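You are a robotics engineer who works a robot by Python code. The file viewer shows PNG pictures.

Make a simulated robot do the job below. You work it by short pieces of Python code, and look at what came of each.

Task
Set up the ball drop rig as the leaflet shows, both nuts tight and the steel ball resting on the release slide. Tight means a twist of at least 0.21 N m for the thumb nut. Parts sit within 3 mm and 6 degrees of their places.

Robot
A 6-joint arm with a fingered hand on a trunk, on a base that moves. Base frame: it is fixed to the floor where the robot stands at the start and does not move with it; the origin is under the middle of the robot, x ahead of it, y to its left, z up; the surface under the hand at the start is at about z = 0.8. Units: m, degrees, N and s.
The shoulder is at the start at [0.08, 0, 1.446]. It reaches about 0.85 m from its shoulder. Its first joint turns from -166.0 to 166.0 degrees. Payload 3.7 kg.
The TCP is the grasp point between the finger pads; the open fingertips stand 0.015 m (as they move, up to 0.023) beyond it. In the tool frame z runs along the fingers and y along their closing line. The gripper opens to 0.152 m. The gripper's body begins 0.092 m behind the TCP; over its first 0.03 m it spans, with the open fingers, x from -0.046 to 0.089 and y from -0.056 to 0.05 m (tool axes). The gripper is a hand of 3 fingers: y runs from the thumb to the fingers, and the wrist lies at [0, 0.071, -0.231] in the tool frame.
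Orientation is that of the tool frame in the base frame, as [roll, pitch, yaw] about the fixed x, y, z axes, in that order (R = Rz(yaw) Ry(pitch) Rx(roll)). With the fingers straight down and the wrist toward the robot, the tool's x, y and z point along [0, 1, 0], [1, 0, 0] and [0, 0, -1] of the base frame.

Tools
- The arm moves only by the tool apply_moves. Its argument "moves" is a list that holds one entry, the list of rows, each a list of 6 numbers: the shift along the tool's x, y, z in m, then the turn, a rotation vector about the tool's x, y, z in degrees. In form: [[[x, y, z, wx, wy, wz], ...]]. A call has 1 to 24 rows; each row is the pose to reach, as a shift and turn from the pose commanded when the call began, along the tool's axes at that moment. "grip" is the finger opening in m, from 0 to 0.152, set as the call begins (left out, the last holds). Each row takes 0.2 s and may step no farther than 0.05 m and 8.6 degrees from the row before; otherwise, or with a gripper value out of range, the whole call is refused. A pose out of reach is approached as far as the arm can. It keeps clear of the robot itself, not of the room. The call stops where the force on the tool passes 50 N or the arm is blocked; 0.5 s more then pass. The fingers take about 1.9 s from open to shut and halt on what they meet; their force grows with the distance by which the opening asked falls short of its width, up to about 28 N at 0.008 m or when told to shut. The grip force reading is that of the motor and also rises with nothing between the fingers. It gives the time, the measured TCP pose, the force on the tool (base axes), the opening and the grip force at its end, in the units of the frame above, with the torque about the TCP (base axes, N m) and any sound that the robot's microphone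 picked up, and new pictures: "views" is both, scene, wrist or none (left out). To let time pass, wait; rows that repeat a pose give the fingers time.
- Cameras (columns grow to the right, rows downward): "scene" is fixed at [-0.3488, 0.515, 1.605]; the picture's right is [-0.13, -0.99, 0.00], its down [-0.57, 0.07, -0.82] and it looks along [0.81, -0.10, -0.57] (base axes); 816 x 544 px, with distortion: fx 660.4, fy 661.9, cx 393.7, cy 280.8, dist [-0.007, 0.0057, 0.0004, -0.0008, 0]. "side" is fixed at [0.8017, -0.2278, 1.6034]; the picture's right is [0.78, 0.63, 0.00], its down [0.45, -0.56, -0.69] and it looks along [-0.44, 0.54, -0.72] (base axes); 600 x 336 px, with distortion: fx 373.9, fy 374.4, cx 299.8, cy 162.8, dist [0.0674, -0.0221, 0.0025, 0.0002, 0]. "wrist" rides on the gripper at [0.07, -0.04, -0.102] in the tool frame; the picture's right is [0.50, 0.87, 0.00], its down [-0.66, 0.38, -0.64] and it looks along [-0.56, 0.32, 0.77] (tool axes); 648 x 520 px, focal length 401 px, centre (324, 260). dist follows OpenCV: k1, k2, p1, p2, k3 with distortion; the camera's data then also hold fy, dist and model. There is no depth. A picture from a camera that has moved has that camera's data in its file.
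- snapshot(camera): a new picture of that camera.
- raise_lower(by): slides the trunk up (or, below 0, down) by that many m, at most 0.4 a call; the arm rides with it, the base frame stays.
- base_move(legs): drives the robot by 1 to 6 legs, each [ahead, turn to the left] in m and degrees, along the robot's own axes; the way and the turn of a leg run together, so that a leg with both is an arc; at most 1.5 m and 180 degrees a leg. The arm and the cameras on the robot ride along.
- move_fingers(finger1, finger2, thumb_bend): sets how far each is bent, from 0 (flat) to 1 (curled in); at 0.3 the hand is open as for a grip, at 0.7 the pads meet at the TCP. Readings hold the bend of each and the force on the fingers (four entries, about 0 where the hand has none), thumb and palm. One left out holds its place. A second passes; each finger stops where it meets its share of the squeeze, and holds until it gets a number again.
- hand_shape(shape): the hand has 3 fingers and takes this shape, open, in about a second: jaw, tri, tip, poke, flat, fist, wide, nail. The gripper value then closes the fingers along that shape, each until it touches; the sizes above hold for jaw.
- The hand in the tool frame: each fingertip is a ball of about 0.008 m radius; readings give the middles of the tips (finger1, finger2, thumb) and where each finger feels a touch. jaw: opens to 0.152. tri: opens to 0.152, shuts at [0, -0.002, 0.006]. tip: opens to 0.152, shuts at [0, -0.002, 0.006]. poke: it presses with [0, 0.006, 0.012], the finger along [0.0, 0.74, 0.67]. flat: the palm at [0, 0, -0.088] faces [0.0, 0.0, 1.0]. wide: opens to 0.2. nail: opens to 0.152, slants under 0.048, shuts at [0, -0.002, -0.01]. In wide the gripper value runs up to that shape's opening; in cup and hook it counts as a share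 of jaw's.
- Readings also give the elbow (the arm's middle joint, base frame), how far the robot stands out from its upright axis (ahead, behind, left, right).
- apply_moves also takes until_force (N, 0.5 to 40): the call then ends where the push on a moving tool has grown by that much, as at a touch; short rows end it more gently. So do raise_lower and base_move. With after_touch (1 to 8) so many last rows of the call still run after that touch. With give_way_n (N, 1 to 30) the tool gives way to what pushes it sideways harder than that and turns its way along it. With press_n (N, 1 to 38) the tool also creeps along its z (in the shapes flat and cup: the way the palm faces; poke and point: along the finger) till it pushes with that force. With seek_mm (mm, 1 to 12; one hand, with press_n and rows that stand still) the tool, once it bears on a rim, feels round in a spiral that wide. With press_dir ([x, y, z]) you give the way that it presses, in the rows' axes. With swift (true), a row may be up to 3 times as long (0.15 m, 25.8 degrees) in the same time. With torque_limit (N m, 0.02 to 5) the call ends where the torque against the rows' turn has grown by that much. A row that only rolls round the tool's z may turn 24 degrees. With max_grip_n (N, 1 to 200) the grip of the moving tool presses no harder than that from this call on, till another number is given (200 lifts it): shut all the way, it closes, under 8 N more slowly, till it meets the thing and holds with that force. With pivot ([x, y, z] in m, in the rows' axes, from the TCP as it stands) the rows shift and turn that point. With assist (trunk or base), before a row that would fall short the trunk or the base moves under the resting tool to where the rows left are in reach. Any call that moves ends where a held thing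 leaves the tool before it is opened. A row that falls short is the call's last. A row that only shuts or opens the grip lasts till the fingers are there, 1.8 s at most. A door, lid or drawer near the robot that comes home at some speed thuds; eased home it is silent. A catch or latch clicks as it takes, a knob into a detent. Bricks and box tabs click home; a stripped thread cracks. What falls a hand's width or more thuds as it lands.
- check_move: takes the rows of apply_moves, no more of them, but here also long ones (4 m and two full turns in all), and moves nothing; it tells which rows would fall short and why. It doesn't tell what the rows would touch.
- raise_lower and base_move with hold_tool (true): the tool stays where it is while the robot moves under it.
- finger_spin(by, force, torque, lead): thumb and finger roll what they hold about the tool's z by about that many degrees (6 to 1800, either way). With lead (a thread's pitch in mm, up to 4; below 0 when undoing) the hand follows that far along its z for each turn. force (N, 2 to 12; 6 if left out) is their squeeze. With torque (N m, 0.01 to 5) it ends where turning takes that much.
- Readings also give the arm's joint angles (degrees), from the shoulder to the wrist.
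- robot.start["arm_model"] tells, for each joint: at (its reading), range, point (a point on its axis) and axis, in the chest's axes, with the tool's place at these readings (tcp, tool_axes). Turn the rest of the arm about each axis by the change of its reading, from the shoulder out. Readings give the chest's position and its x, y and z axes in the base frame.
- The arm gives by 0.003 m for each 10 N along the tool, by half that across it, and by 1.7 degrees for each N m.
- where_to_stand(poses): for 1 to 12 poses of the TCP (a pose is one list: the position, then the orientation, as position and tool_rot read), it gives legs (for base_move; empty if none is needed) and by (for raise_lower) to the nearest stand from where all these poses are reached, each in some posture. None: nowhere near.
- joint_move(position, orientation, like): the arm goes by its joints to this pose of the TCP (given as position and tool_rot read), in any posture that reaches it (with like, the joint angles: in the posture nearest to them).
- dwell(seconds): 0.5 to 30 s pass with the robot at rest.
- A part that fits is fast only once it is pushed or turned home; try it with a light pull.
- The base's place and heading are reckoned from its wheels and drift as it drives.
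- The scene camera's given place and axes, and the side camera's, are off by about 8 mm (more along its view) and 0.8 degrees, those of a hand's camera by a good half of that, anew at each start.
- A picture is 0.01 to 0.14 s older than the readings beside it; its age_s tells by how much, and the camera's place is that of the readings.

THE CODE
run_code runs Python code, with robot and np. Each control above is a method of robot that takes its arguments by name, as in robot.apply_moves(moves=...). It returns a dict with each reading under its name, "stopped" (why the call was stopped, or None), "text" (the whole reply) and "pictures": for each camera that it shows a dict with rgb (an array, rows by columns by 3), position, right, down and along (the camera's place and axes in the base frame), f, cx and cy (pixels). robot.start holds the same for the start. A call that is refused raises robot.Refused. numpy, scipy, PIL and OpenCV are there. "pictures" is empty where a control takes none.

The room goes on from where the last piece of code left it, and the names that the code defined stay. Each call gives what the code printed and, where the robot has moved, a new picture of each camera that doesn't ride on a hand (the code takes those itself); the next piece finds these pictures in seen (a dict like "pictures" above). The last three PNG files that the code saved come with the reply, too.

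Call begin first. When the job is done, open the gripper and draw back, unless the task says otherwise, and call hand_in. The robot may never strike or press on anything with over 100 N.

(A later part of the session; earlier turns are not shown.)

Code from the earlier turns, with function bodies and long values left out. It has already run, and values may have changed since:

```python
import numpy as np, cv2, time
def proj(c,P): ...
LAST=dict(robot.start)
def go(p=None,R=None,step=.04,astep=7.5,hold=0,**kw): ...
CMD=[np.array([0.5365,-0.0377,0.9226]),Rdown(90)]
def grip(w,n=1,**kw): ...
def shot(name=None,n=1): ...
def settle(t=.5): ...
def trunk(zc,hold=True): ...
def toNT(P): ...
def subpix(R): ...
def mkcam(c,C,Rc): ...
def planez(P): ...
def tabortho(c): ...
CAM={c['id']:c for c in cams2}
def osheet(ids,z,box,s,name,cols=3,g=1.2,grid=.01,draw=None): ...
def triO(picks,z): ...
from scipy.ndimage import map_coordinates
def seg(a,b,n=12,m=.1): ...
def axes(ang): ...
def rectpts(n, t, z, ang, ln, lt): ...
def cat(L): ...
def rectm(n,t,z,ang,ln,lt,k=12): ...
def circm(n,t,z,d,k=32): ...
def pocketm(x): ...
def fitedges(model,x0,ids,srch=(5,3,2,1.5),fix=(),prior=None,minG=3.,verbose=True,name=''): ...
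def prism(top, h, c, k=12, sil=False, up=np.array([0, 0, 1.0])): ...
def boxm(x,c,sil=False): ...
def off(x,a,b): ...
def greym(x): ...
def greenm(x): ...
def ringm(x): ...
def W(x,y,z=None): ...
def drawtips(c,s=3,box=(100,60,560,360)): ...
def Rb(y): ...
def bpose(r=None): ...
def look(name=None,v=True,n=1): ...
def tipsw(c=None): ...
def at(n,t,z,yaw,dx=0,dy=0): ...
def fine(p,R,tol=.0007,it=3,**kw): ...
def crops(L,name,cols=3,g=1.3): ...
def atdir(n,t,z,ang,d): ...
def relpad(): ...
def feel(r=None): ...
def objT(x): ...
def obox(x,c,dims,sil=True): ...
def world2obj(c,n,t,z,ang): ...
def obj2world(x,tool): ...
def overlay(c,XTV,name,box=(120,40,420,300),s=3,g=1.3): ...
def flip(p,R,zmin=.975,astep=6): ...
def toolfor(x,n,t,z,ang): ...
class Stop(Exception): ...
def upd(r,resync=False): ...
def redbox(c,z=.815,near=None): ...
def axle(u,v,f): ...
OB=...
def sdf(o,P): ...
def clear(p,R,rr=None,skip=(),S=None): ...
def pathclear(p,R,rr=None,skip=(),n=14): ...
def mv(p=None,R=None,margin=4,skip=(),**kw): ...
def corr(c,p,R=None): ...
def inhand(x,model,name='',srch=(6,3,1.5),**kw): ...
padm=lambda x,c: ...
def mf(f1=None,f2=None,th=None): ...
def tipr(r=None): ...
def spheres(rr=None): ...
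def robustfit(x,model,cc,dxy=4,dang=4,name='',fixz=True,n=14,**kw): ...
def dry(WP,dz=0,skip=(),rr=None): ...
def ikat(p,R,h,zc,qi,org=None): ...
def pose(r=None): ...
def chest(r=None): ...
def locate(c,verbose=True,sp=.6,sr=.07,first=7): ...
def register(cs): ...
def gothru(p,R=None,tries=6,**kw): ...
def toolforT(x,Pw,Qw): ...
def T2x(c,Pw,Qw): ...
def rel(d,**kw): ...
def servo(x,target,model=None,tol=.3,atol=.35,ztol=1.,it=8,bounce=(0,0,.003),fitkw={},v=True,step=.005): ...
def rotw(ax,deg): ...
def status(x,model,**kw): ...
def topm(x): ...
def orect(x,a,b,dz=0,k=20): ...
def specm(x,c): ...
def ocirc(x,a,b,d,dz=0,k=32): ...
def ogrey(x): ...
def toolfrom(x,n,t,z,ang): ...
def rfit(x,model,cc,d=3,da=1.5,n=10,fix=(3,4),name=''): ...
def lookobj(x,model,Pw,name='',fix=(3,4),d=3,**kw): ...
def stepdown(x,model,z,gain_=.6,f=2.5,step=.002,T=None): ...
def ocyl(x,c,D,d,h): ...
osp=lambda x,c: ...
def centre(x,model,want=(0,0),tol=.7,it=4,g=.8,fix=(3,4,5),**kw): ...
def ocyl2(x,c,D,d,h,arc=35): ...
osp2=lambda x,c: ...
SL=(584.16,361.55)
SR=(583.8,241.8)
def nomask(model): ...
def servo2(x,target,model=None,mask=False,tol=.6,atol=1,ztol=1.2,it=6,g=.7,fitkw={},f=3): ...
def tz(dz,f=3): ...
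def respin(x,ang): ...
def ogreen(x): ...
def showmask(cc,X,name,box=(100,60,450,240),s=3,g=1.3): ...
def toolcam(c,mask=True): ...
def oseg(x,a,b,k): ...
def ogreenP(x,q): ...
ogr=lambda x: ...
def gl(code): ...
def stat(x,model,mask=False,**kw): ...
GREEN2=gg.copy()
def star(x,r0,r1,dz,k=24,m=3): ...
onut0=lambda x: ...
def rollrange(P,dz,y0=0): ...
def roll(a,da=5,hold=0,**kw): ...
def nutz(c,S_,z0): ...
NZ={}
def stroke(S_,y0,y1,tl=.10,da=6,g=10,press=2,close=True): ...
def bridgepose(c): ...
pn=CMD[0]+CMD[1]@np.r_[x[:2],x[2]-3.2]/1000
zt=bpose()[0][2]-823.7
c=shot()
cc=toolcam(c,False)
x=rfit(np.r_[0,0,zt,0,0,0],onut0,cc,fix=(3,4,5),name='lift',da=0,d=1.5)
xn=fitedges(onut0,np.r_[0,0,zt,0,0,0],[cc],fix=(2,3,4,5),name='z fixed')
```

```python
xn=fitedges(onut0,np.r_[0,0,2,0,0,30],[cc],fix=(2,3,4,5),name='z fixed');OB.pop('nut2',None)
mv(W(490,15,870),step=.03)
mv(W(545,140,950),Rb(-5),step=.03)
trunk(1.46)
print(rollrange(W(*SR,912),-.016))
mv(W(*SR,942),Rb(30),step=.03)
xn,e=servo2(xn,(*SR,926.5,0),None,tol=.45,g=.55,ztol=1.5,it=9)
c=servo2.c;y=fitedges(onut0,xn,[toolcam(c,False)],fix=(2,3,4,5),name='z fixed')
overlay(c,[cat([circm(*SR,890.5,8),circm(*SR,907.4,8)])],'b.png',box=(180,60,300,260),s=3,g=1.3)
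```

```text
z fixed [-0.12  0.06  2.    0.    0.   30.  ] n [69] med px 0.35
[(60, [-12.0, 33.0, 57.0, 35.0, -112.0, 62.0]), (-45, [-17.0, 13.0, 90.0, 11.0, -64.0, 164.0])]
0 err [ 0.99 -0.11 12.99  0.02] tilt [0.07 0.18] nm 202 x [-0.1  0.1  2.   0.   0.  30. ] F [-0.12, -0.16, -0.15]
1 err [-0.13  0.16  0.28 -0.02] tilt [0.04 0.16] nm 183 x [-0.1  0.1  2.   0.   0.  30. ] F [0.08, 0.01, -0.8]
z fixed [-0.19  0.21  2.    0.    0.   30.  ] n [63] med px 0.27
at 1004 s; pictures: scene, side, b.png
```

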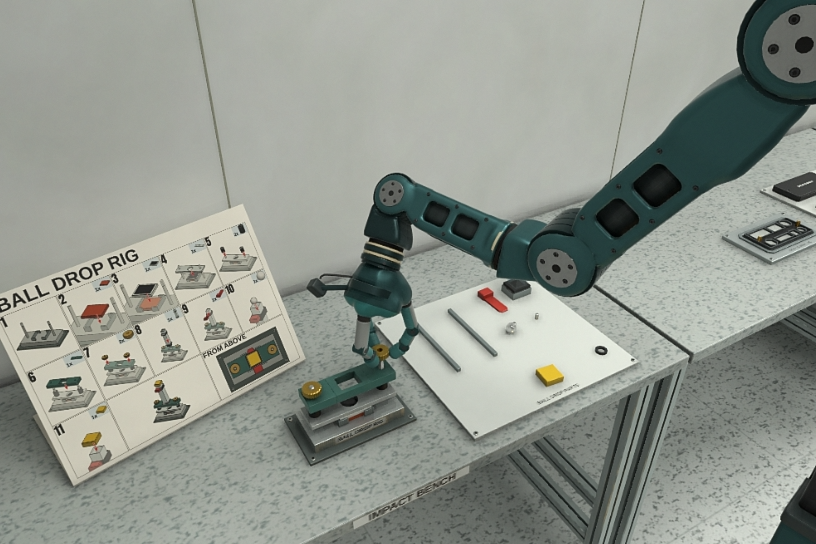

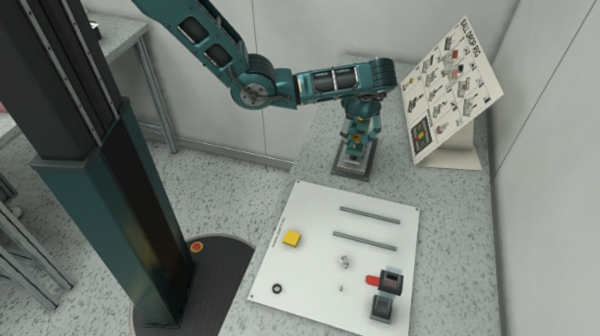

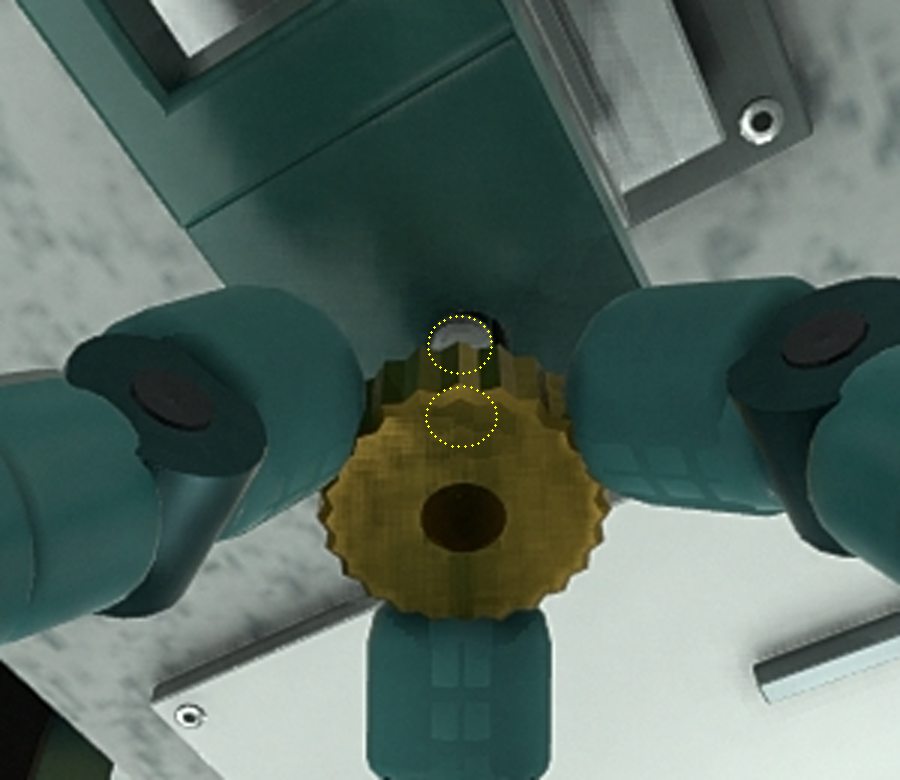

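```python
r=tz(-14,2.5);xn=stat(xn,None)
assert not r['stopped']
r=tz(-6,2.5);xn=stat(xn,None);feel()
assert 908<stat.o[2]<910.5
r=roll(70,5,press_n=3,torque_limit=0.12);feel();xn=stat(xn,None)
NZ[SR]=nutz(stat.c,SR,909);print(NZ)
def chkr(r,lim=6):
    if r['stopped'] or np.linalg.norm(r['wrist_force'])>lim: feel();raise Stop(r['stopped'] or 'force')
def regrip(S_,y0,g=10,dz=3.0,op=0.045):
    chkr(grip(op))
    z=NZ[S_];up=z+6.5-bpose()[0][2]
    chkr(go(CMD[0]+[0,0,max(up,0)/1000]))
    chkr(go(None,Rb(y0),astep=8.5))
    for k in range(5):
        c=look(v=False);assert c['nm']>=15,c['nm']
        z=nutz(c,S_,z);NZ[S_]=z
        e=toNT(c['tool'][0])*1000-np.array([S_[0],S_[1],z+dz])
        if np.hypot(*e[:2])<1.0 and abs(e[2])<.9: break
        assert abs(e).max()<7,e
        if k<4: chkr(go(CMD[0]-W(*(e*.8)),until_force=5))
    regrip.c=c;regrip.e=e
    grip(0,max_grip_n=g)
def stroke(S_,y0,y1,tl=.10,da=6,g=10,dz=3.0):
    regrip(S_,y0,g,dz);ff=LAST['finger forces']
    ya=bpose()[1];r=roll(y0-y1,da,torque_limit=tl)
    print('z',round(NZ[S_],2),'e',np.round(regrip.e,1),'ff',ff[:2]+ff[4:5],'turned',round(ya-bpose()[1],1),'F',r['wrist_force'],'T',r['wrist_torque'],r['stopped'] or '',r.get('sound',''))
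    return r
for k in range(3):
    r=stroke(SR,50,-40)
    if r['stopped']: break
```

```text
tz -14 [584.1 241.8 915.3] [583.3 241.9 915. ] [-1.0, 0.1, -1.0]
at [583.75 241.88 912.9   -0.03   0.04   0.15] nm 162 F [-0.03, -0.05, -0.84] [9.2, 9.0, 8.5] x [-0.1  0.1  2.   0.   0.  30. ]
STOP the force on the tool changed by as much as was asked; the commanded pose is now the measured one
tz -6 [584.  242.4 910.2] [584.  242.4 910.2] [-0.6, -1.6, 0.8]
at [583.48 241.38 908.65  -0.03   0.03   0.14] nm 153 F [-0.25, -0.16, 0.26] [9.3, 9.3, 8.9] x [-0.1  0.1  2.   0.   0.  30. ]
t 1008.0 bp [584.  242.4 910.2] 29.9 F [-0.25, -0.16, 0.26] T [0.02, -0.01, 0.0] open 0.0259 gf 10.5 ff [9.3, 9.3, 8.9, 0.0] 
   tips [[18.3, 9.6, 6.7], [-17.3, 10.1, 5.8], [-0.1, -20.8, 5.1]] touch [[0.013, 0.0071, 0.0063], [-0.012, 0.0079, 0.0058], [-0.0013, -0.015, 0.0056]]  
t 1011.3 bp [583.3 241.7 909.4] -40.0 F [0.8, 0.0, 2.5] T [0.0, 0.01, 0.03] open 0.0264 gf 10.0 ff [9.6, 9.7, 9.0, 0.0] 
   tips [[18.3, 9.6, 6.7], [-17.3, 10.1, 5.8], [-0.1, -20.8, 5.1]] touch [[0.0121, 0.0075, 0.0058], [-0.0119, 0.0081, 0.0057], [-0.001, -0.0148, 0.0049]]  
at [583.27 242.26 908.05 -69.97   0.06   0.19] nm 201 F [-0.45, 0.0, 2.47] [9.3, 9.5, 9.1] x [-0.1  0.1  2.   0.   0.  30. ]
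{(584.16, 361.55): np.float64(905.0686087861951), (583.8, 241.8): np.float64(909.5220560361477)}
z 909.7 e [ 0.4 -0.4  0.6] ff [8.7, 8.6, 9.0] turned 90.1 F [-0.2, 0.5, -2.9] T [-0.01, 0.0, 0.03]  
z 909.4 e [0.  0.2 0.9] ff [5.4, 5.7, 5.2] turned 90.0 F [0.4, -0.8, -0.5] T [-0.01, 0.01, 0.0]  
z 909.11 e [-0.5  0.5  0.2] ff [5.1, 6.5, 4.5] turned 90.0 F [0.3, -2.0, 0.1] T [-0.06, 0.03, 0.04]
at 1046 s; pictures: scene, side
```

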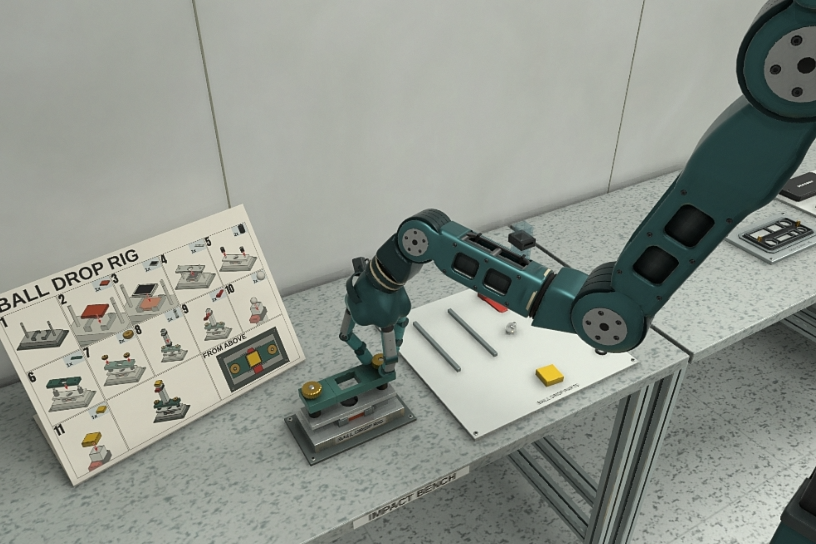

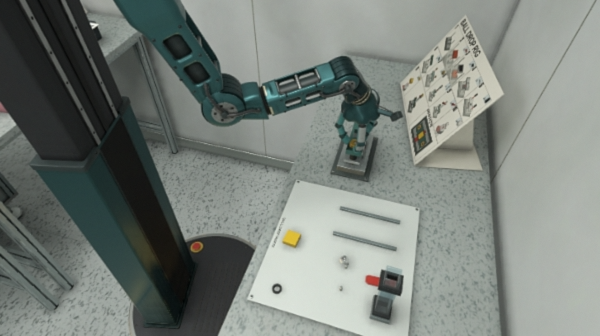

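```python
for k in range(12):
    r=stroke(SR,50,-40,da=5)
    if r['stopped'] or NZ[SR]<905.9: break
feel()
c=look();print(nutz(c,SR,NZ[SR]))
overlay(c,cat([circm(*SR,NZ[SR],8.55,24),circm(*SR,NZ[SR],27.7,48)]),'b.png',box=(230,130,200,160),s=5,g=1.4)
```

```text
z 908.87 e [-0.2 -0.1 -0. ] ff [6.7, 7.2, 6.8] turned 89.8 F [0.3, -0.9, 0.0] T [0.0, -0.02, 0.0]  
z 908.52 e [-0.3  0.  -0.1] ff [9.0, 9.4, 9.5] turned 90.2 F [1.5, -0.1, -2.7] T [0.0, 0.04, 0.01]  
z 908.17 e [0.4 0.1 0.5] ff [3.2, 3.6, 4.4] turned 89.9 F [2.5, -1.1, -0.1] T [0.01, -0.05, 0.02]  
z 907.84 e [0.3 0.1 0.3] ff [5.4, 6.6, 8.0] turned 90.2 F [0.4, 1.2, 0.3] T [-0.01, 0.01, 0.02]  
z 907.42 e [-0.9 -0.1  0.3] ff [5.0, 5.0, 5.6] turned 90.1 F [0.1, 0.0, -0.3] T [0.03, -0.03, 0.01]  
z 907.17 e [0.6 0.1 0.6] ff [5.7, 6.0, 7.4] turned 89.5 F [-2.0, -2.4, -0.4] T [-0.04, 0.04, 0.03]  
z 906.94 e [ 0.1 -0.5  0.2] ff [8.3, 7.8, 7.6] turned 90.5 F [-1.8, -2.1, -0.6] T [-0.03, 0.03, 0.04]  
z 906.65 e [ 0.3 -0.4 -0.2] ff [7.0, 5.7, 5.3] turned 89.8 F [0.2, -2.6, 0.3] T [-0.02, -0.02, 0.05]  
z 906.62 e [ 0.7 -0.   0.7] ff [4.9, 5.6, 5.8] turned 90.1 F [0.1, -0.5, 1.1] T [0.01, 0.01, 0.03]  
z 906.41 e [ 0.3 -0.1  0.4] ff [4.4, 5.9, 6.0] turned 90.3 F [-1.3, -0.4, -0.8] T [0.05, -0.01, 0.04]  
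z 905.88 e [0.2 0.2 0.5] ff [6.6, 5.3, 5.6] turned 90.1 F [-0.3, -3.1, -0.6] T [-0.02, -0.02, 0.03]  
t 1183.2 bp [584.1 242.6 907.5] -40.1 F [-0.3, -3.1, -0.6] T [-0.02, -0.02, 0.03] open 0.0273 gf 9.6 ff [9.0, 7.4, 6.8, 0.0] 
   tips [[17.2, 10.2, 6.0], [-17.8, 11.0, 5.1], [0.2, -21.2, 4.7]] touch [[0.0121, 0.0068, 0.0057], [-0.013, 0.0075, 0.0048], [0.0004, -0.0154, 0.0046]]  
id 344 n 198 px 0.033 true-meas [ 0.88 -0.79  1.04  0.   -0.06  0.06] true-cmd [ 0.4 -0.9 -0.7]
905.1108513117284
at 1184 s; pictures: scene, side, b.png
```

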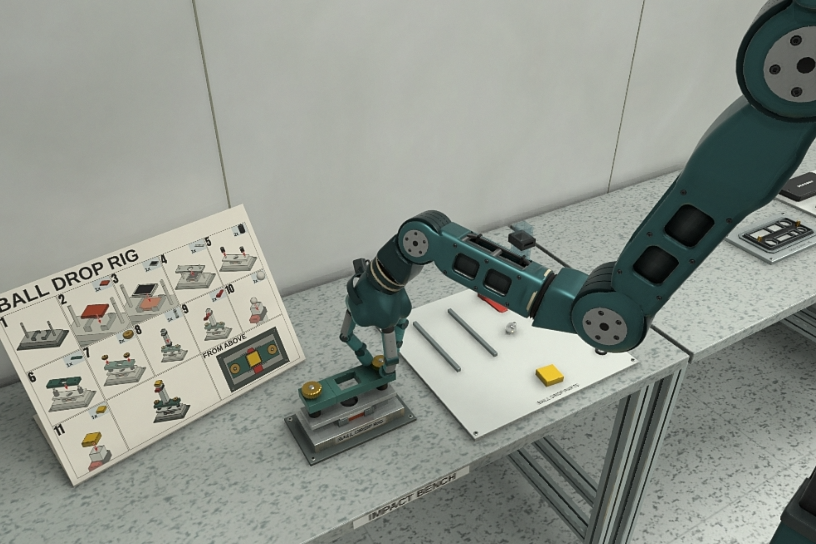

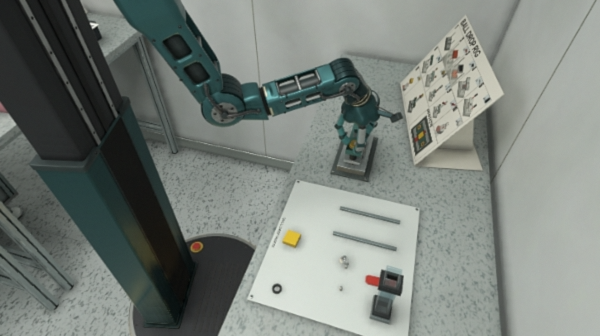

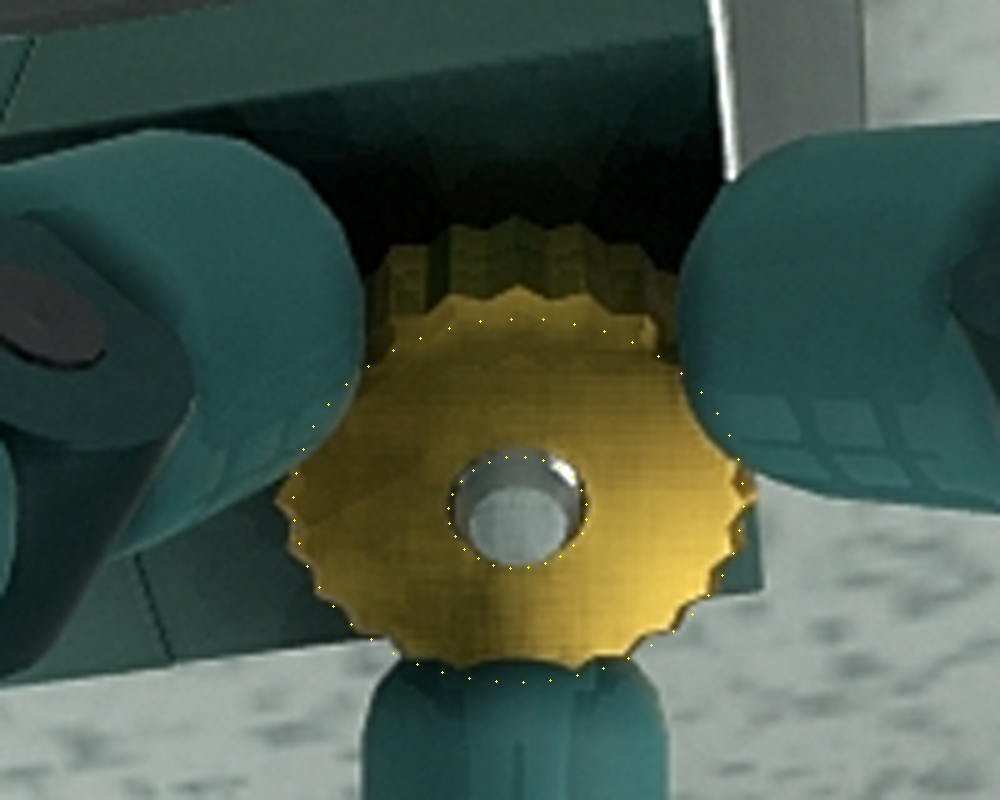

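```python
def torq(n=4):
    T_=[];F_=[]
    for i in range(n):
        r=settle();T_.append(r['wrist_torque']);F_.append(r['mean force'])
    return np.mean(T_,0),np.mean(F_,0)
def slowturn(ymin,Tstop,step=10,da=2,tl=None,v=True):
    out=[]
    while bpose()[1]-step>ymin-1.5:
        r=roll(step,da,torque_limit=tl or Tstop);T_=r['wrist_torque'][2]
        out.append((round(float(bpose()[1]),1),T_))
        if r.get('sound'): print('SOUND',r['sound'])
        if r['stopped'] or T_>Tstop:
            print(out,r['stopped']);return True
    print(out);return False
for k in range(4):
    regrip(SR,50,g=14);print('z',round(NZ[SR],2),np.round(regrip.e,1))
    if slowturn(-40,.10): break
print(torq());feel()
```

```text
z 905.61 [ 0.2 -0.4 -0.2]
[(40.1, 0.09), (29.8, 0.08), (20.2, 0.07), (10.2, 0.06), (0.1, 0.03), (-9.8, 0.06), (-20.0, 0.04), (-30.0, 0.05), (-39.9, 0.05)]
z 905.41 [ 0.3  0.8 -0.1]
[(40.5, 0.06), (30.2, 0.1), (20.0, 0.1), (10.2, 0.07), (0.1, 0.09), (-9.8, 0.14)] None
(array([-0.0125,  0.0075,  0.1125]), array([-0.9175, -1.1525, -1.105 ]))
t 1227.6 bp [585.3 242.3 909.6] -9.7 F [-1.16, -1.67, -0.99] T [0.0, -0.02, 0.13] open 0.0237 gf 14.1 ff [12.2, 14.4, 13.7, 0.0] 
   tips [[16.9, 9.6, 5.3], [-17.8, 10.0, 6.3], [0.0, -19.2, 6.0]] touch [[0.0126, 0.0079, 0.0043], [-0.0139, 0.0068, 0.0062], [0.0009, -0.0138, 0.0065]]
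at 1228 s; pictures: scene, side
```

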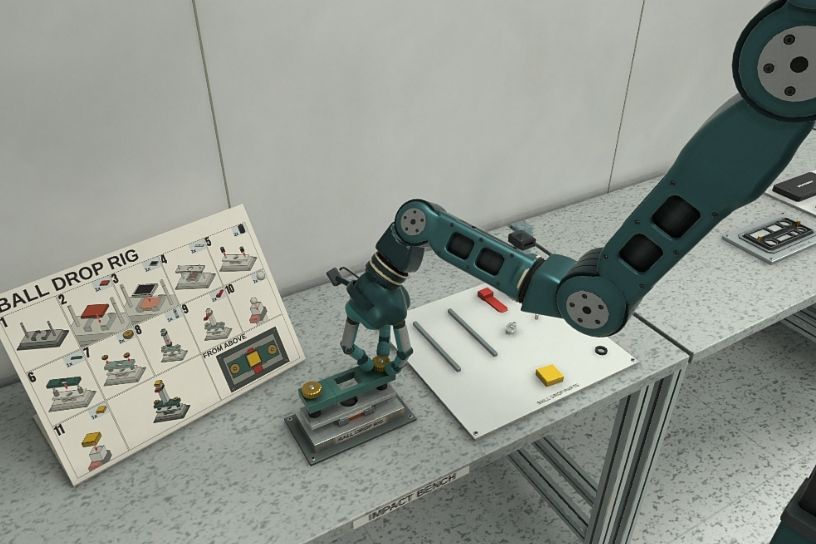

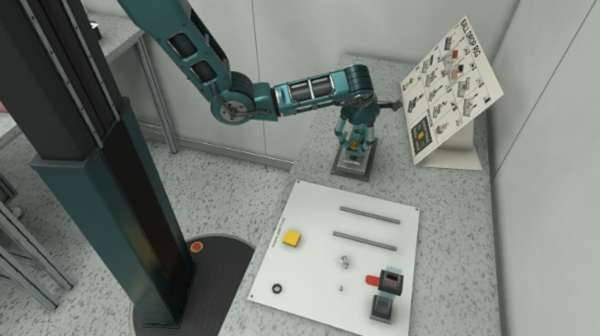

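```python
def tostud(S_,zc,y):
    chkr(grip(0.045));chkr(go(CMD[0]+[0,0,.03]))
    OB['nutR']=('c',*SR,30,890,908)
    mv(None,Rb(0));trunk(zc)
    mv(W(*S_,945),Rb(y))
    c=look(v=False);p,R=corr(c,W(*S_,912.5),Rb(y));chkr(mv(p,R,margin=1,skip=('nutL','nutR','studL','studR'),until_force=5,step=.01))
tostud(SL,1.375,40)
NZ[SL]=904.9
for k in range(3):
    regrip(SL,50,g=14);print('z',round(NZ[SL],2),np.round(regrip.e,1),LAST['wrist_torque'])
    if slowturn(-30,.12): break
print(torq());feel()
```

```text
z 904.86 [-0.2  0.5  0.6] [-0.02, 0.01, 0.0]
[(40.1, 0.08), (30.0, 0.1), (20.1, 0.08), (10.1, 0.07), (0.1, 0.07), (-9.9, 0.09), (-20.0, 0.09), (-30.0, 0.12)]
z 904.7 [ 0.2 -0.5 -0.3] [0.02, -0.03, 0.05]
[(40.1, 0.06), (30.2, 0.12), (20.1, 0.1), (10.0, 0.13)] None
(array([-0.0025, -0.0375,  0.14  ]), array([ 0.1475, -0.6125,  0.1325]))
t 1269.0 bp [585.6 360.8 906. ] 10.0 F [-0.16, -0.89, 0.54] T [0.0, -0.04, 0.14] open 0.0259 gf 13.8 ff [12.7, 12.3, 11.2, 0.0] 
   tips [[16.9, 9.5, 5.9], [-16.3, 10.3, 5.9], [0.1, -20.2, 4.7]] touch [[0.013, 0.0071, 0.0063], [-0.0115, 0.0078, 0.0052], [-0.0009, -0.0147, 0.0045]]
at 1269 s; pictures: scene, side
```

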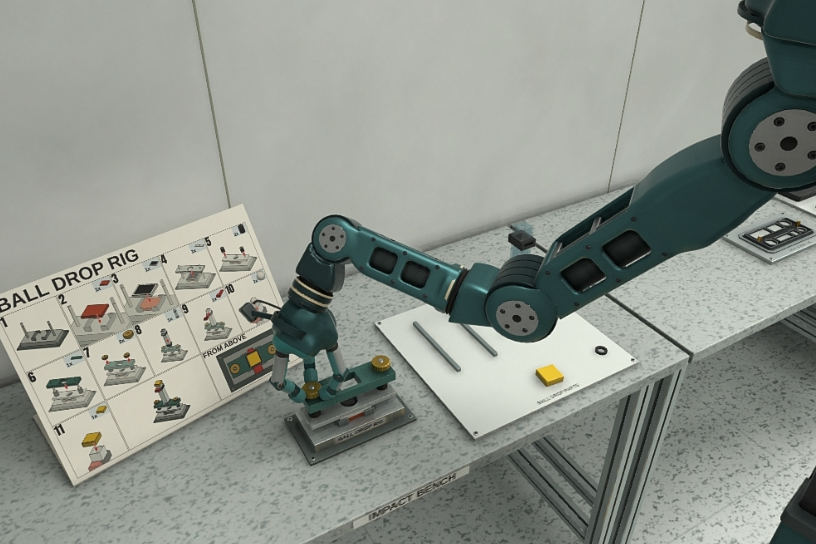

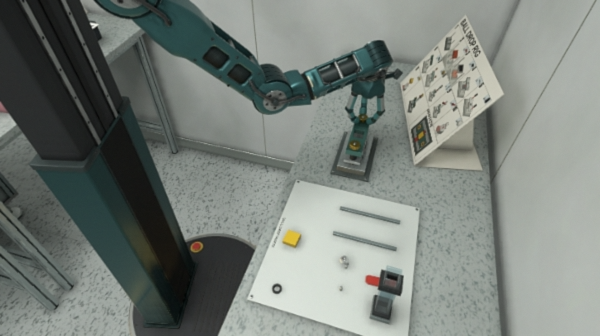

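```python
def teeth(c,S_):
    # phase (deg, mod 15, bench frame) of the knurl from its lower silhouette and flanks on the camera side
    im=c['rgb'].astype(float);Y=im[...,0]+im[...,1]-1.6*im[...,2]
    v=toNT(c['position'])*1000-np.r_[S_,0];a0=np.degrees(np.arctan2(v[1],v[0]))
    best=None
    for zb in np.arange(-10.5,-7,.5):
        a=a0+np.linspace(-30,30,120,endpoint=False);P=np.array([W(S_[0]+14.4*np.cos(np.radians(t_)),S_[1]+14.4*np.sin(np.radians(t_)),NZ[S_]+zb) for t_ in a])
        u=proj(c,P);y_=map_coordinates(Y,[u[:,1],u[:,0]],order=1);y_=y_-np.polyval(np.polyfit(a-a0,y_,2),a-a0)
        h=(y_*np.exp(1j*np.radians(24*a))).mean()
        if best is None or abs(h)>abs(best): best=h
    return round(float(np.degrees(np.angle(best))/24%15),1),round(float(abs(best)),1)
def tight(S_,ymin,Tgoal,step=10):
    while bpose()[1]-step>ymin-1.5:
        r=roll(step,2,torque_limit=.16);T_=[r['wrist_torque'][2]]+[settle()['wrist_torque'][2] for i in range(2)]
        c=locate(shot(),False);y=bpose()[1];ph,am=teeth(c,S_)
        print('  yaw',round(y,1),'T',T_,'phase-yaw',round((ph-y)%15,1),am,'F',LAST['mean force'],r['stopped'] or '',r.get('sound',''))
        if np.mean(T_)>=Tgoal or r.get('sound'): return True
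    return False
done=tight(SL,-30,.20)
for k in range(2):
    if done: break
    regrip(SL,50,g=16);print('z',round(NZ[SL],2),np.round(regrip.e,1),LAST['wrist_torque'])
    done=tight(SL,-30,.20)
feel()
```

```text
yaw 0.2 T [0.17, 0.14, 0.12] phase-yaw 6.4 7.4 F [2.25, 0.17, -0.3]  
  yaw -9.7 T [0.16, 0.14, 0.13] phase-yaw 7.9 5.6 F [0.37, 1.47, 0.16]  
  yaw -19.7 T [0.18, 0.14, 0.17] phase-yaw 8.5 5.3 F [0.0, -1.32, 0.37]  
  yaw -29.8 T [0.2, 0.18, 0.15] phase-yaw 8.8 6.2 F [-0.4, -0.69, 0.28]  
z 904.5 [0.  0.  0.7] [0.04, 0.02, 0.05]
  yaw 40.3 T [0.17, 0.2, 0.16] phase-yaw 5.2 15.1 F [0.41, -0.62, 0.0]  
  yaw 30.5 T [0.22, 0.24, 0.21] phase-yaw 6.2 14.1 F [-0.63, -1.06, -2.55]  
t 1294.3 bp [583.  363.6 906.9] 30.5 F [-0.63, -1.06, -2.55] T [-0.01, 0.0, 0.21] open 0.0245 gf 15.8 ff [15.3, 15.0, 15.5, 0.1] 
   tips [[17.6, 10.2, 5.7], [-18.0, 9.9, 5.4], [0.7, -19.3, 5.6]] touch [[0.0135, 0.0099, 0.0056], [-0.0129, 0.0078, 0.0049], [0.0008, -0.0137, 0.0055]]
at 1294 s; pictures: scene, side
```

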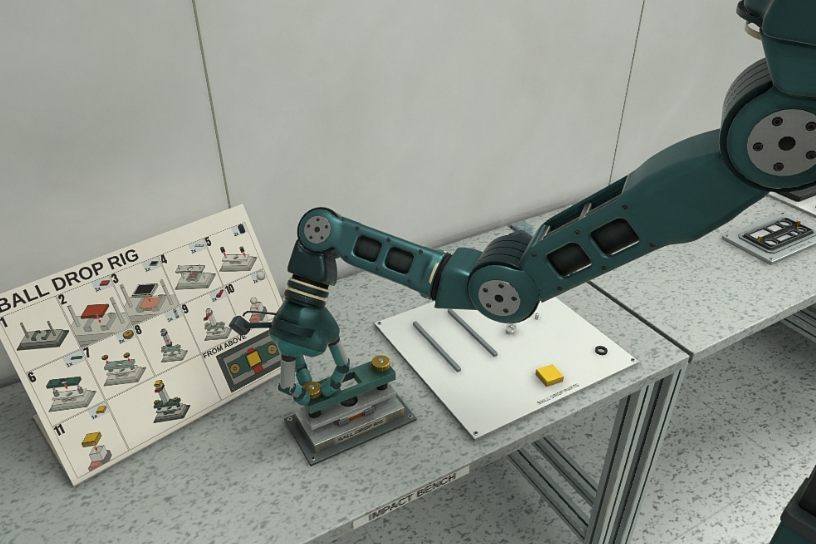

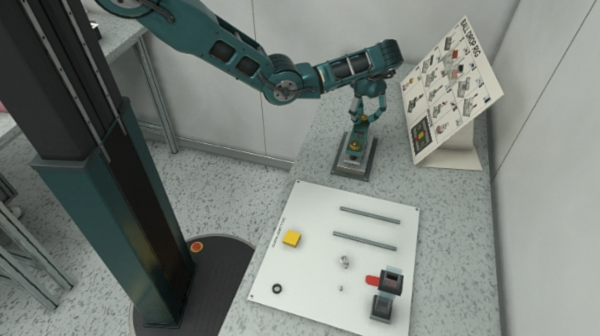

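```python
tostud(SR,1.445,40)
for k in range(4):
    regrip(SR,50,g=18);print('z',round(NZ[SR],2),np.round(regrip.e,1),LAST['wrist_torque'])
    if tight(SR,-40,.28): break
print(torq());feel()
```

```text
z 905.16 [ 0.  -0.2  0.8] [-0.06, -0.01, 0.02]
  yaw 43.5 T [0.17, 0.13, 0.12] phase-yaw 4.1 2.7 F [-2.16, 0.48, -0.26] stopped in row 4: the torque grew by the amount asked; the commanded pose is now the measured one 
  yaw 34.0 T [0.2, 0.2, 0.21] phase-yaw 4.9 2.7 F [-3.71, -0.37, -0.11]  
  yaw 23.8 T [0.22, 0.23, 0.25] phase-yaw 5.0 3.0 F [-2.38, 1.59, -0.15]  
  yaw 13.9 T [0.26, 0.26, 0.25] phase-yaw 5.2 3.4 F [0.26, -0.11, 0.08]  
  yaw 3.7 T [0.31, 0.27, 0.25] phase-yaw 5.9 4.3 F [0.12, -0.35, 0.16]  
  yaw -6.1 T [0.29, 0.3, 0.3] phase-yaw 6.3 5.5 F [0.24, -0.51, -0.08]  
(array([ 0.0125, -0.015 ,  0.29  ]), array([ 0.225 , -0.4825,  1.7625]))
t 1326.0 bp [583.8 242.6 907.7] -6.2 F [0.11, -0.43, 2.31] T [0.01, -0.03, 0.3] open 0.0265 gf 17.8 ff [16.8, 17.8, 16.9, 0.0] 
   tips [[16.8, 10.6, 6.2], [-16.2, 9.6, 5.0], [0.5, -19.0, 6.0]] touch [[0.0124, 0.0076, 0.0056], [-0.0137, 0.0077, 0.0051], [0.0015, -0.0148, 0.0053]]
at 1326 s; pictures: scene, side
```

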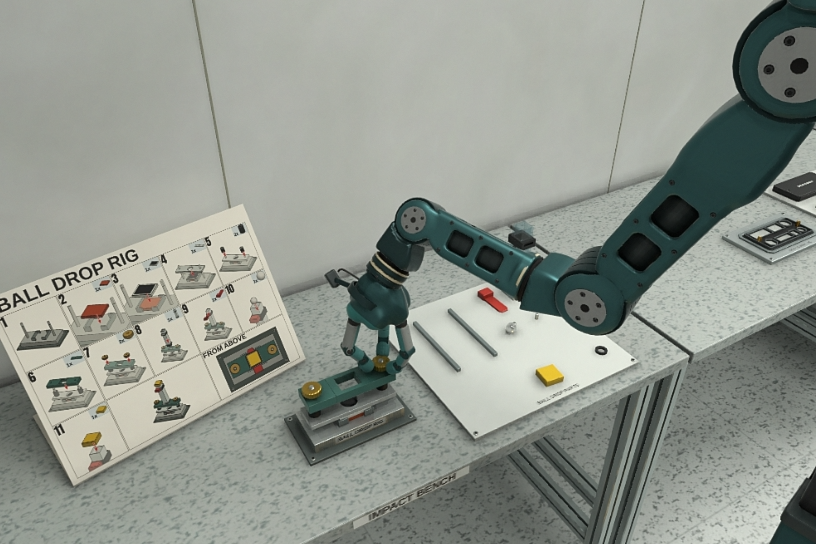

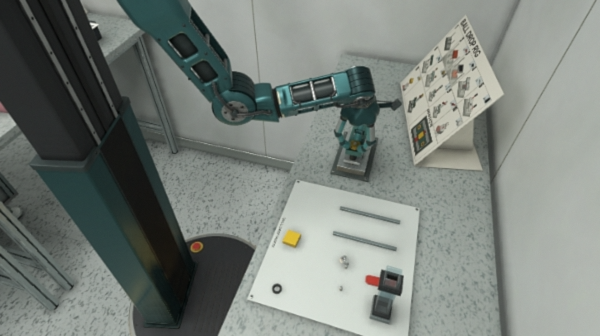

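```python
tostud(SL,1.375,40)
for k in range(3):
    regrip(SL,50,g=18);print('z',round(NZ[SL],2),np.round(regrip.e,1),LAST['wrist_torque'])
    if tight(SL,-30,.28,step=8): break
print(torq());feel()
```

```text
Traceback (most recent call last):
  File "code162", line 4, in <module>
    regrip(SL,50,g=18);print('z',round(NZ[SL],2),np.round(regrip.e,1),LAST['wrist_torque'])
    ~~~~~~^^^^^^^^^^^^
  File "code156", line 20, in regrip
    assert abs(e).max()<7,e
           ^^^^^^^^^^^^^^
AssertionError: [-0.0768 -0.3129  7.1255]
at 1336 s; pictures: scene, side
```

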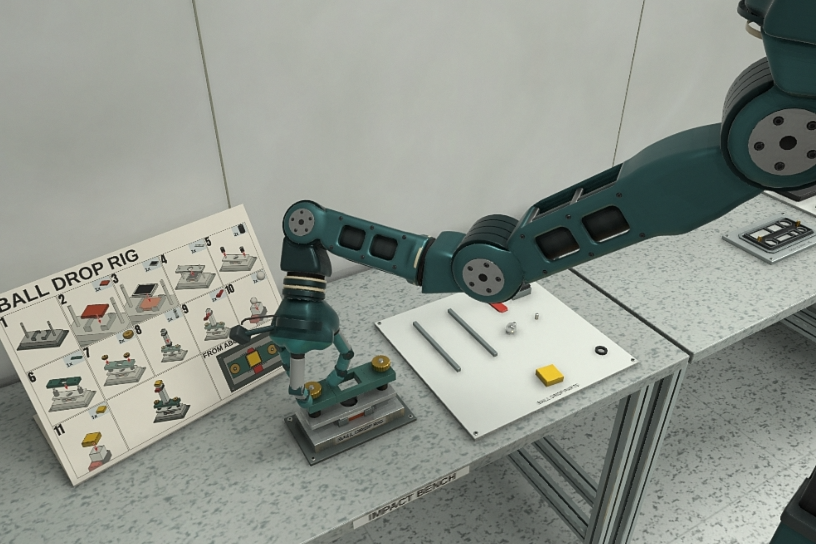

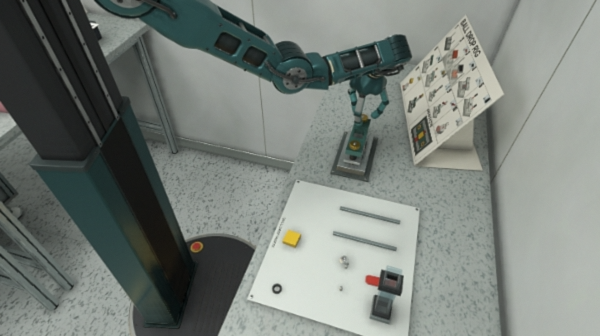

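```python
chkr(go(CMD[0]-[0,0,.003],until_force=5))
for k in range(3):
    regrip(SL,50,g=18);print('z',round(NZ[SL],2),np.round(regrip.e,1),LAST['wrist_torque'])
    if tight(SL,-30,.28,step=8): break
print(torq());feel()
```

```text
z 904.5 [-0.3 -0.5 -0.3] [0.06, 0.0, -0.01]
  yaw 43.8 T [0.17, 0.17, 0.17] phase-yaw 7.7 15.8 F [0.02, 0.34, 0.17] stopped in row 4: the torque grew by the amount asked; the commanded pose is now the measured one 
  yaw 36.2 T [0.26, 0.25, 0.28] phase-yaw 10.9 16.1 F [2.32, 2.03, 0.12]  
  yaw 27.9 T [0.28, 0.26, 0.3] phase-yaw 12.4 14.3 F [2.36, 0.9, 0.59]  
(array([ 0.035 , -0.0275,  0.2775]), array([2.4575, 0.3475, 0.1   ]))
t 1353.5 bp [583.5 361.2 907.1] 27.9 F [2.26, 0.49, 0.06] T [0.01, -0.01, 0.25] open 0.0264 gf 17.8 ff [17.7, 15.8, 15.5, 0.1] 
   tips [[17.6, 10.2, 5.8], [-15.8, 8.9, 4.1], [0.2, -19.9, 4.9]] touch [[0.0136, 0.0086, 0.0066], [-0.0119, 0.0067, 0.0051], [-0.0003, -0.015, 0.006]]
at 1354 s; pictures: scene, side
```

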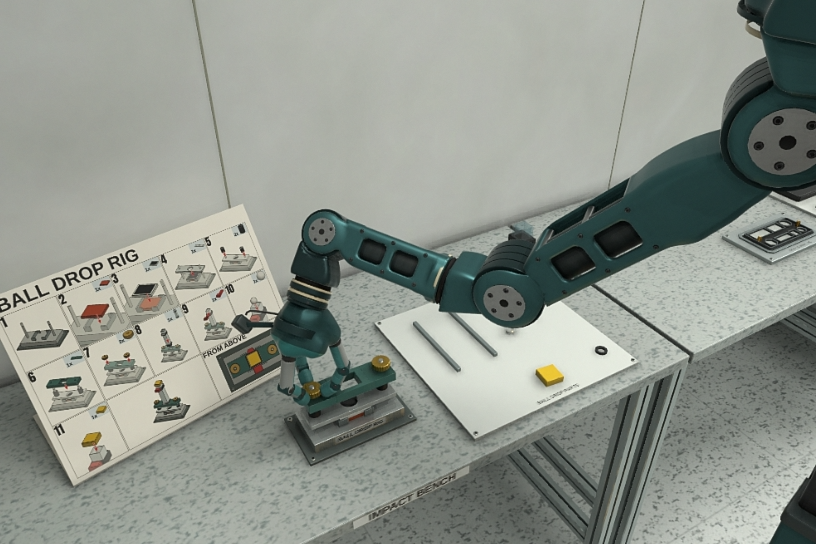

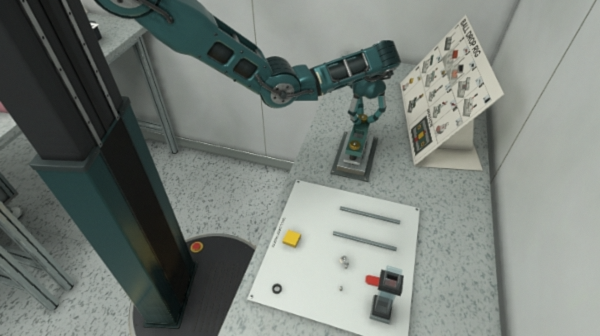

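```python
tight(SL,18,.2,step=8);print(torq())
chkr(grip(0.045));chkr(go(CMD[0]+[0,0,.03]))
mv(W(595,330,965),Rb(-30))
grip(.11)
mv(W(600,302,965),Rb(-30))
c=look('a.png');upd(LAST,True)
print(np.round(bridgepose(c),2))
g2=fitedges(greenm,GREEN2,[c],fix=(4,5,6,7,8),name='green')
overlay(c,greenm(g2),'b.png',box=(100,30,450,280))
```

```text
yaw 19.9 T [0.32, 0.33, 0.31] phase-yaw 14.4 12.9 F [0.79, 2.56, 0.21]  
(array([ 0.0325, -0.035 ,  0.3   ]), array([0.415, 2.595, 0.045]))
id 387 n 163 px 0.025 true-meas [ 0.35 -0.38  0.6  -0.1   0.11 -0.02] true-cmd [ 0.1 -0.6  0.4]
[584.51 301.34 889.3   -0.63  -0.41   0.01]
green [584.47 301.31 889.2   -0.61   9.42  28.91  43.83 150.01  34.67] n [70] med px 0.42
at 1364 s; pictures: scene, side, a.png, b.png
```

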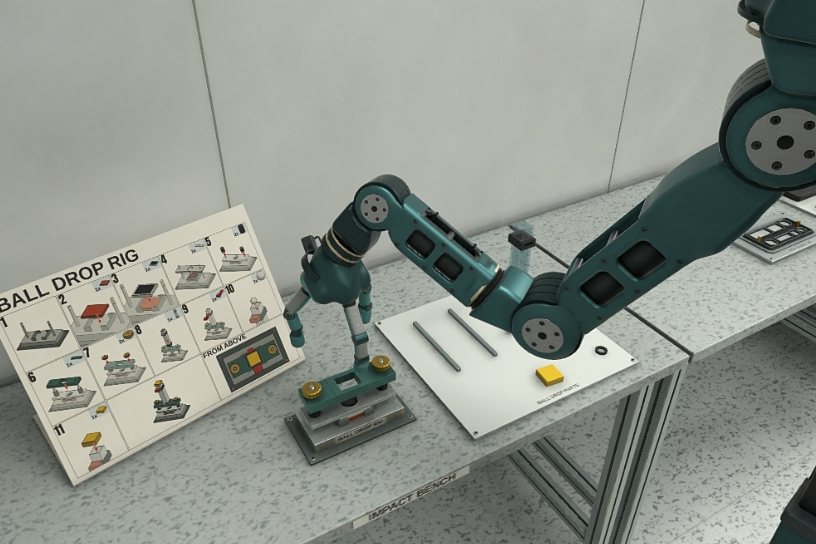

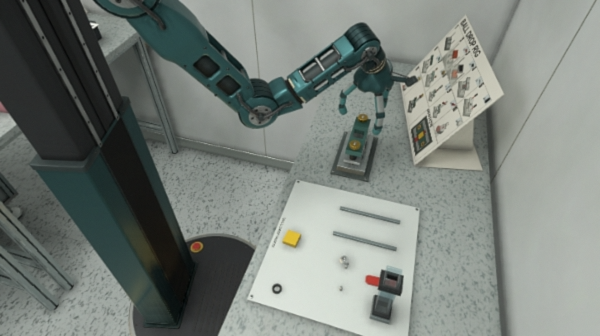

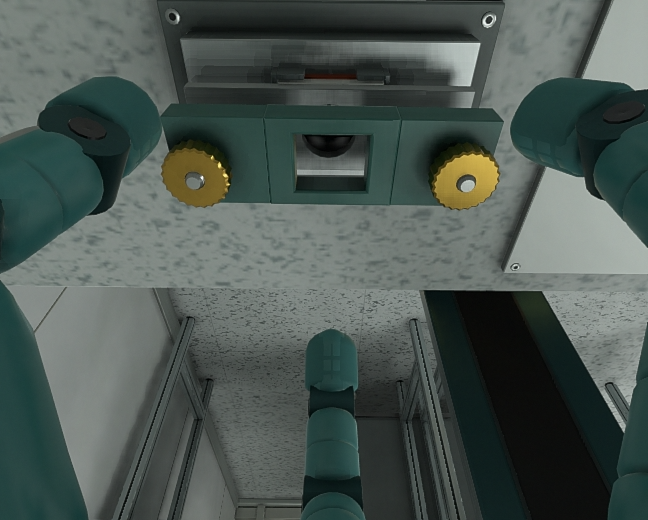

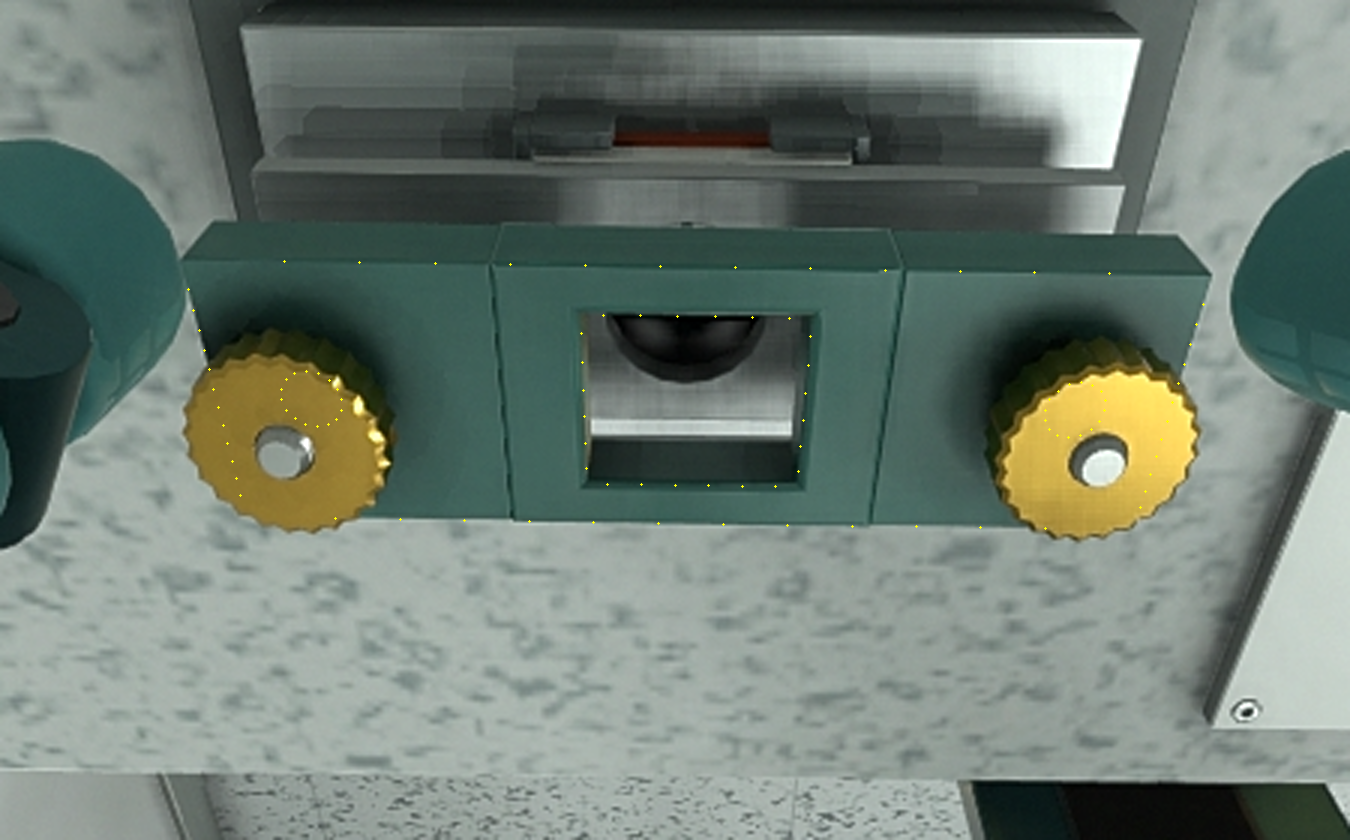

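```python
HOLE=np.array([584.5,301.32,889.25,-0.62])
OB['green']=('b',584.5,301.3,-0.6,44,150,873,889.5)
trunk(1.47)
dry([(W(640,100,1020),Rb(-15)),(W(721.6,-165,1010),Rb(0)),(W(721.6,-165.6,940),Rb(0))],skip=('tube','head'),rr=[25,25,50])
dry([(W(640,100,1020),Rb(-15)),(W(721.6,-165,1010),Rb(0)),(W(721.6,-165.6,940),Rb(0))],skip=('tube','head'),rr=[25,25,50],dz=-.04)
dry([(W(721.6,-165.6,975),Rb(0)),(W(660,0,1060),Rb(0)),(W(584.5,285,1060),Rb(0)),(W(584.5,285,1025),Rb(0))],skip=('tube','head'),rr=[25,25,50],dz=.005)
```

```text
[ 640.  100. 1020.] [  9.  22.  94.  38. -99. 121.] [('nutR', 49.7), ('nutL', 52.9), ('studR', 53.9)]
fail at 8 / 8 [ 38.  62.  13.  36. -94.  61.] 1.4
[ 722. -165. 1010.] None [('nutR', 140.6), ('green', 147.7), ('studR', 148.9)]
fail at 1 / 8 [ 38.  61.  13.  36. -93.  61.] 3.4
[ 722. -166.  940.] None [('sock', 93.7), ('slide', 103.7), ('blade', 113.4)]
[ 640.  100. 1020.] [   9.   25.   99.   39. -105.  125.] [('nutR', 49.7), ('nutL', 52.9), ('studR', 53.9)]
[ 722. -165. 1010.] [  38.   56.   36.   38. -107.   71.] [('nutR', 140.6), ('green', 147.7), ('studR', 148.9)]
fail at 4 / 8 [ 38.  62.  13.  36. -94.  62.] 0.3
[ 722. -166.  940.] None [('sock', 93.7), ('slide', 103.7), ('blade', 113.4)]
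fail at 8 / 8 [ 38.  58.  13.  35. -88.  58.] 11.3
[ 722. -166.  975.] None [('nutR', 41.9), ('studR', 42.6), ('nutL', 51.6)]
fail at 2 / 8 [ 35.  64.   2.  37. -87.  59.] 9.0
[ 660.   -0. 1060.] None [('sock', 131.9), ('slide', 141.6), ('blade', 151.2)]
[ 584.  285. 1060.] [-16.  27.  94.  34. -97. 131.] [('nutR', 136.4), ('nutL', 136.7), ('studR', 137.3)]
[ 584.  285. 1025.] [-16.  25.  89.  34. -91. 127.] [('nutL', 101.8), ('nutR', 103.6), ('studL', 103.7)]
at 1366 s; pictures: scene, side
```

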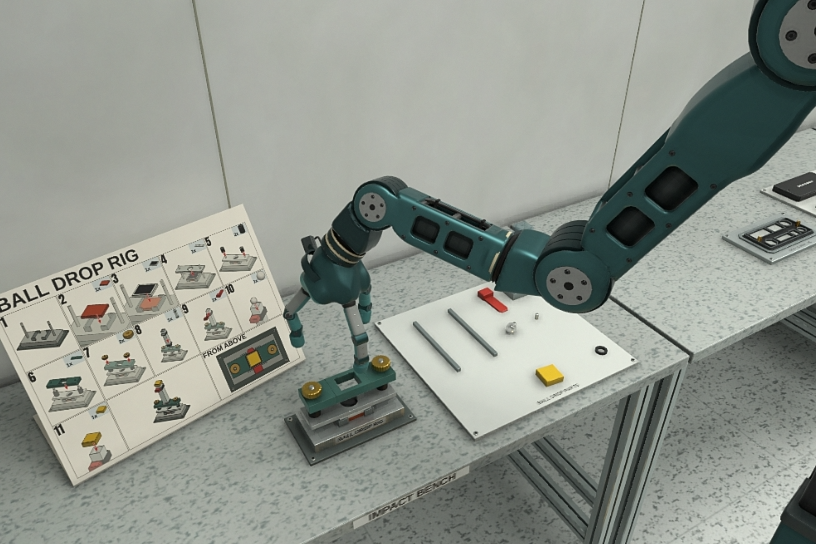

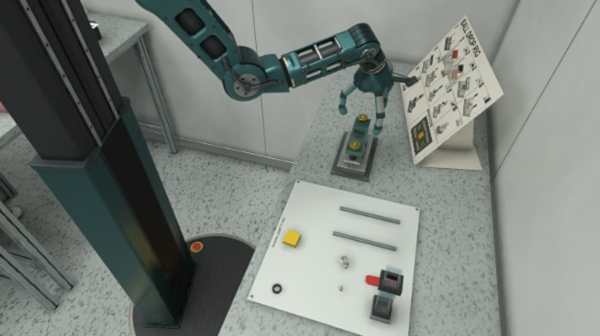

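```python
mv(W(640,100,1020),Rb(-15))
trunk(1.435)
dry([(W(715,-140,1020),Rb(-30)),(W(721.6,-169.6,1015),Rb(0))],skip=())
mv(W(715,-140,1020),Rb(-30))
c1=look('a.png')
mv(W(721.6,-169.6,1015),Rb(0))
c2=look('b.png');print(LAST['joint angles'],LAST['elbow'])
```

```text
[ 715. -140. 1020.] [  37.   41.   67.   40. -100.  107.] [('tube', 37.6), ('head', 61.5), ('nutR', 135.8)]
[ 722. -170. 1015.] [  39.   56.   36.   37. -108.   71.] [('tube', 42.7), ('head', 62.2), ('sock', 169.8)]
id 388 n 308 px 0.034 true-meas [ 0.46 -0.59  1.05  0.02 -0.12 -0.05] true-cmd [-0.5 -0.9 -2.4]
id 389 n 114 px 0.033 true-meas [ 0.15 -0.21  0.02  0.01 -0.04 -0.04] true-cmd [ 0.8  0.3 -2.7]
[38.6, 56.4, 0.0, 34.5, 37.3, -106.7, 70.4] [0.4959, 0.0695, 1.275]
at 1373 s; pictures: scene, side, a.png, b.png
```

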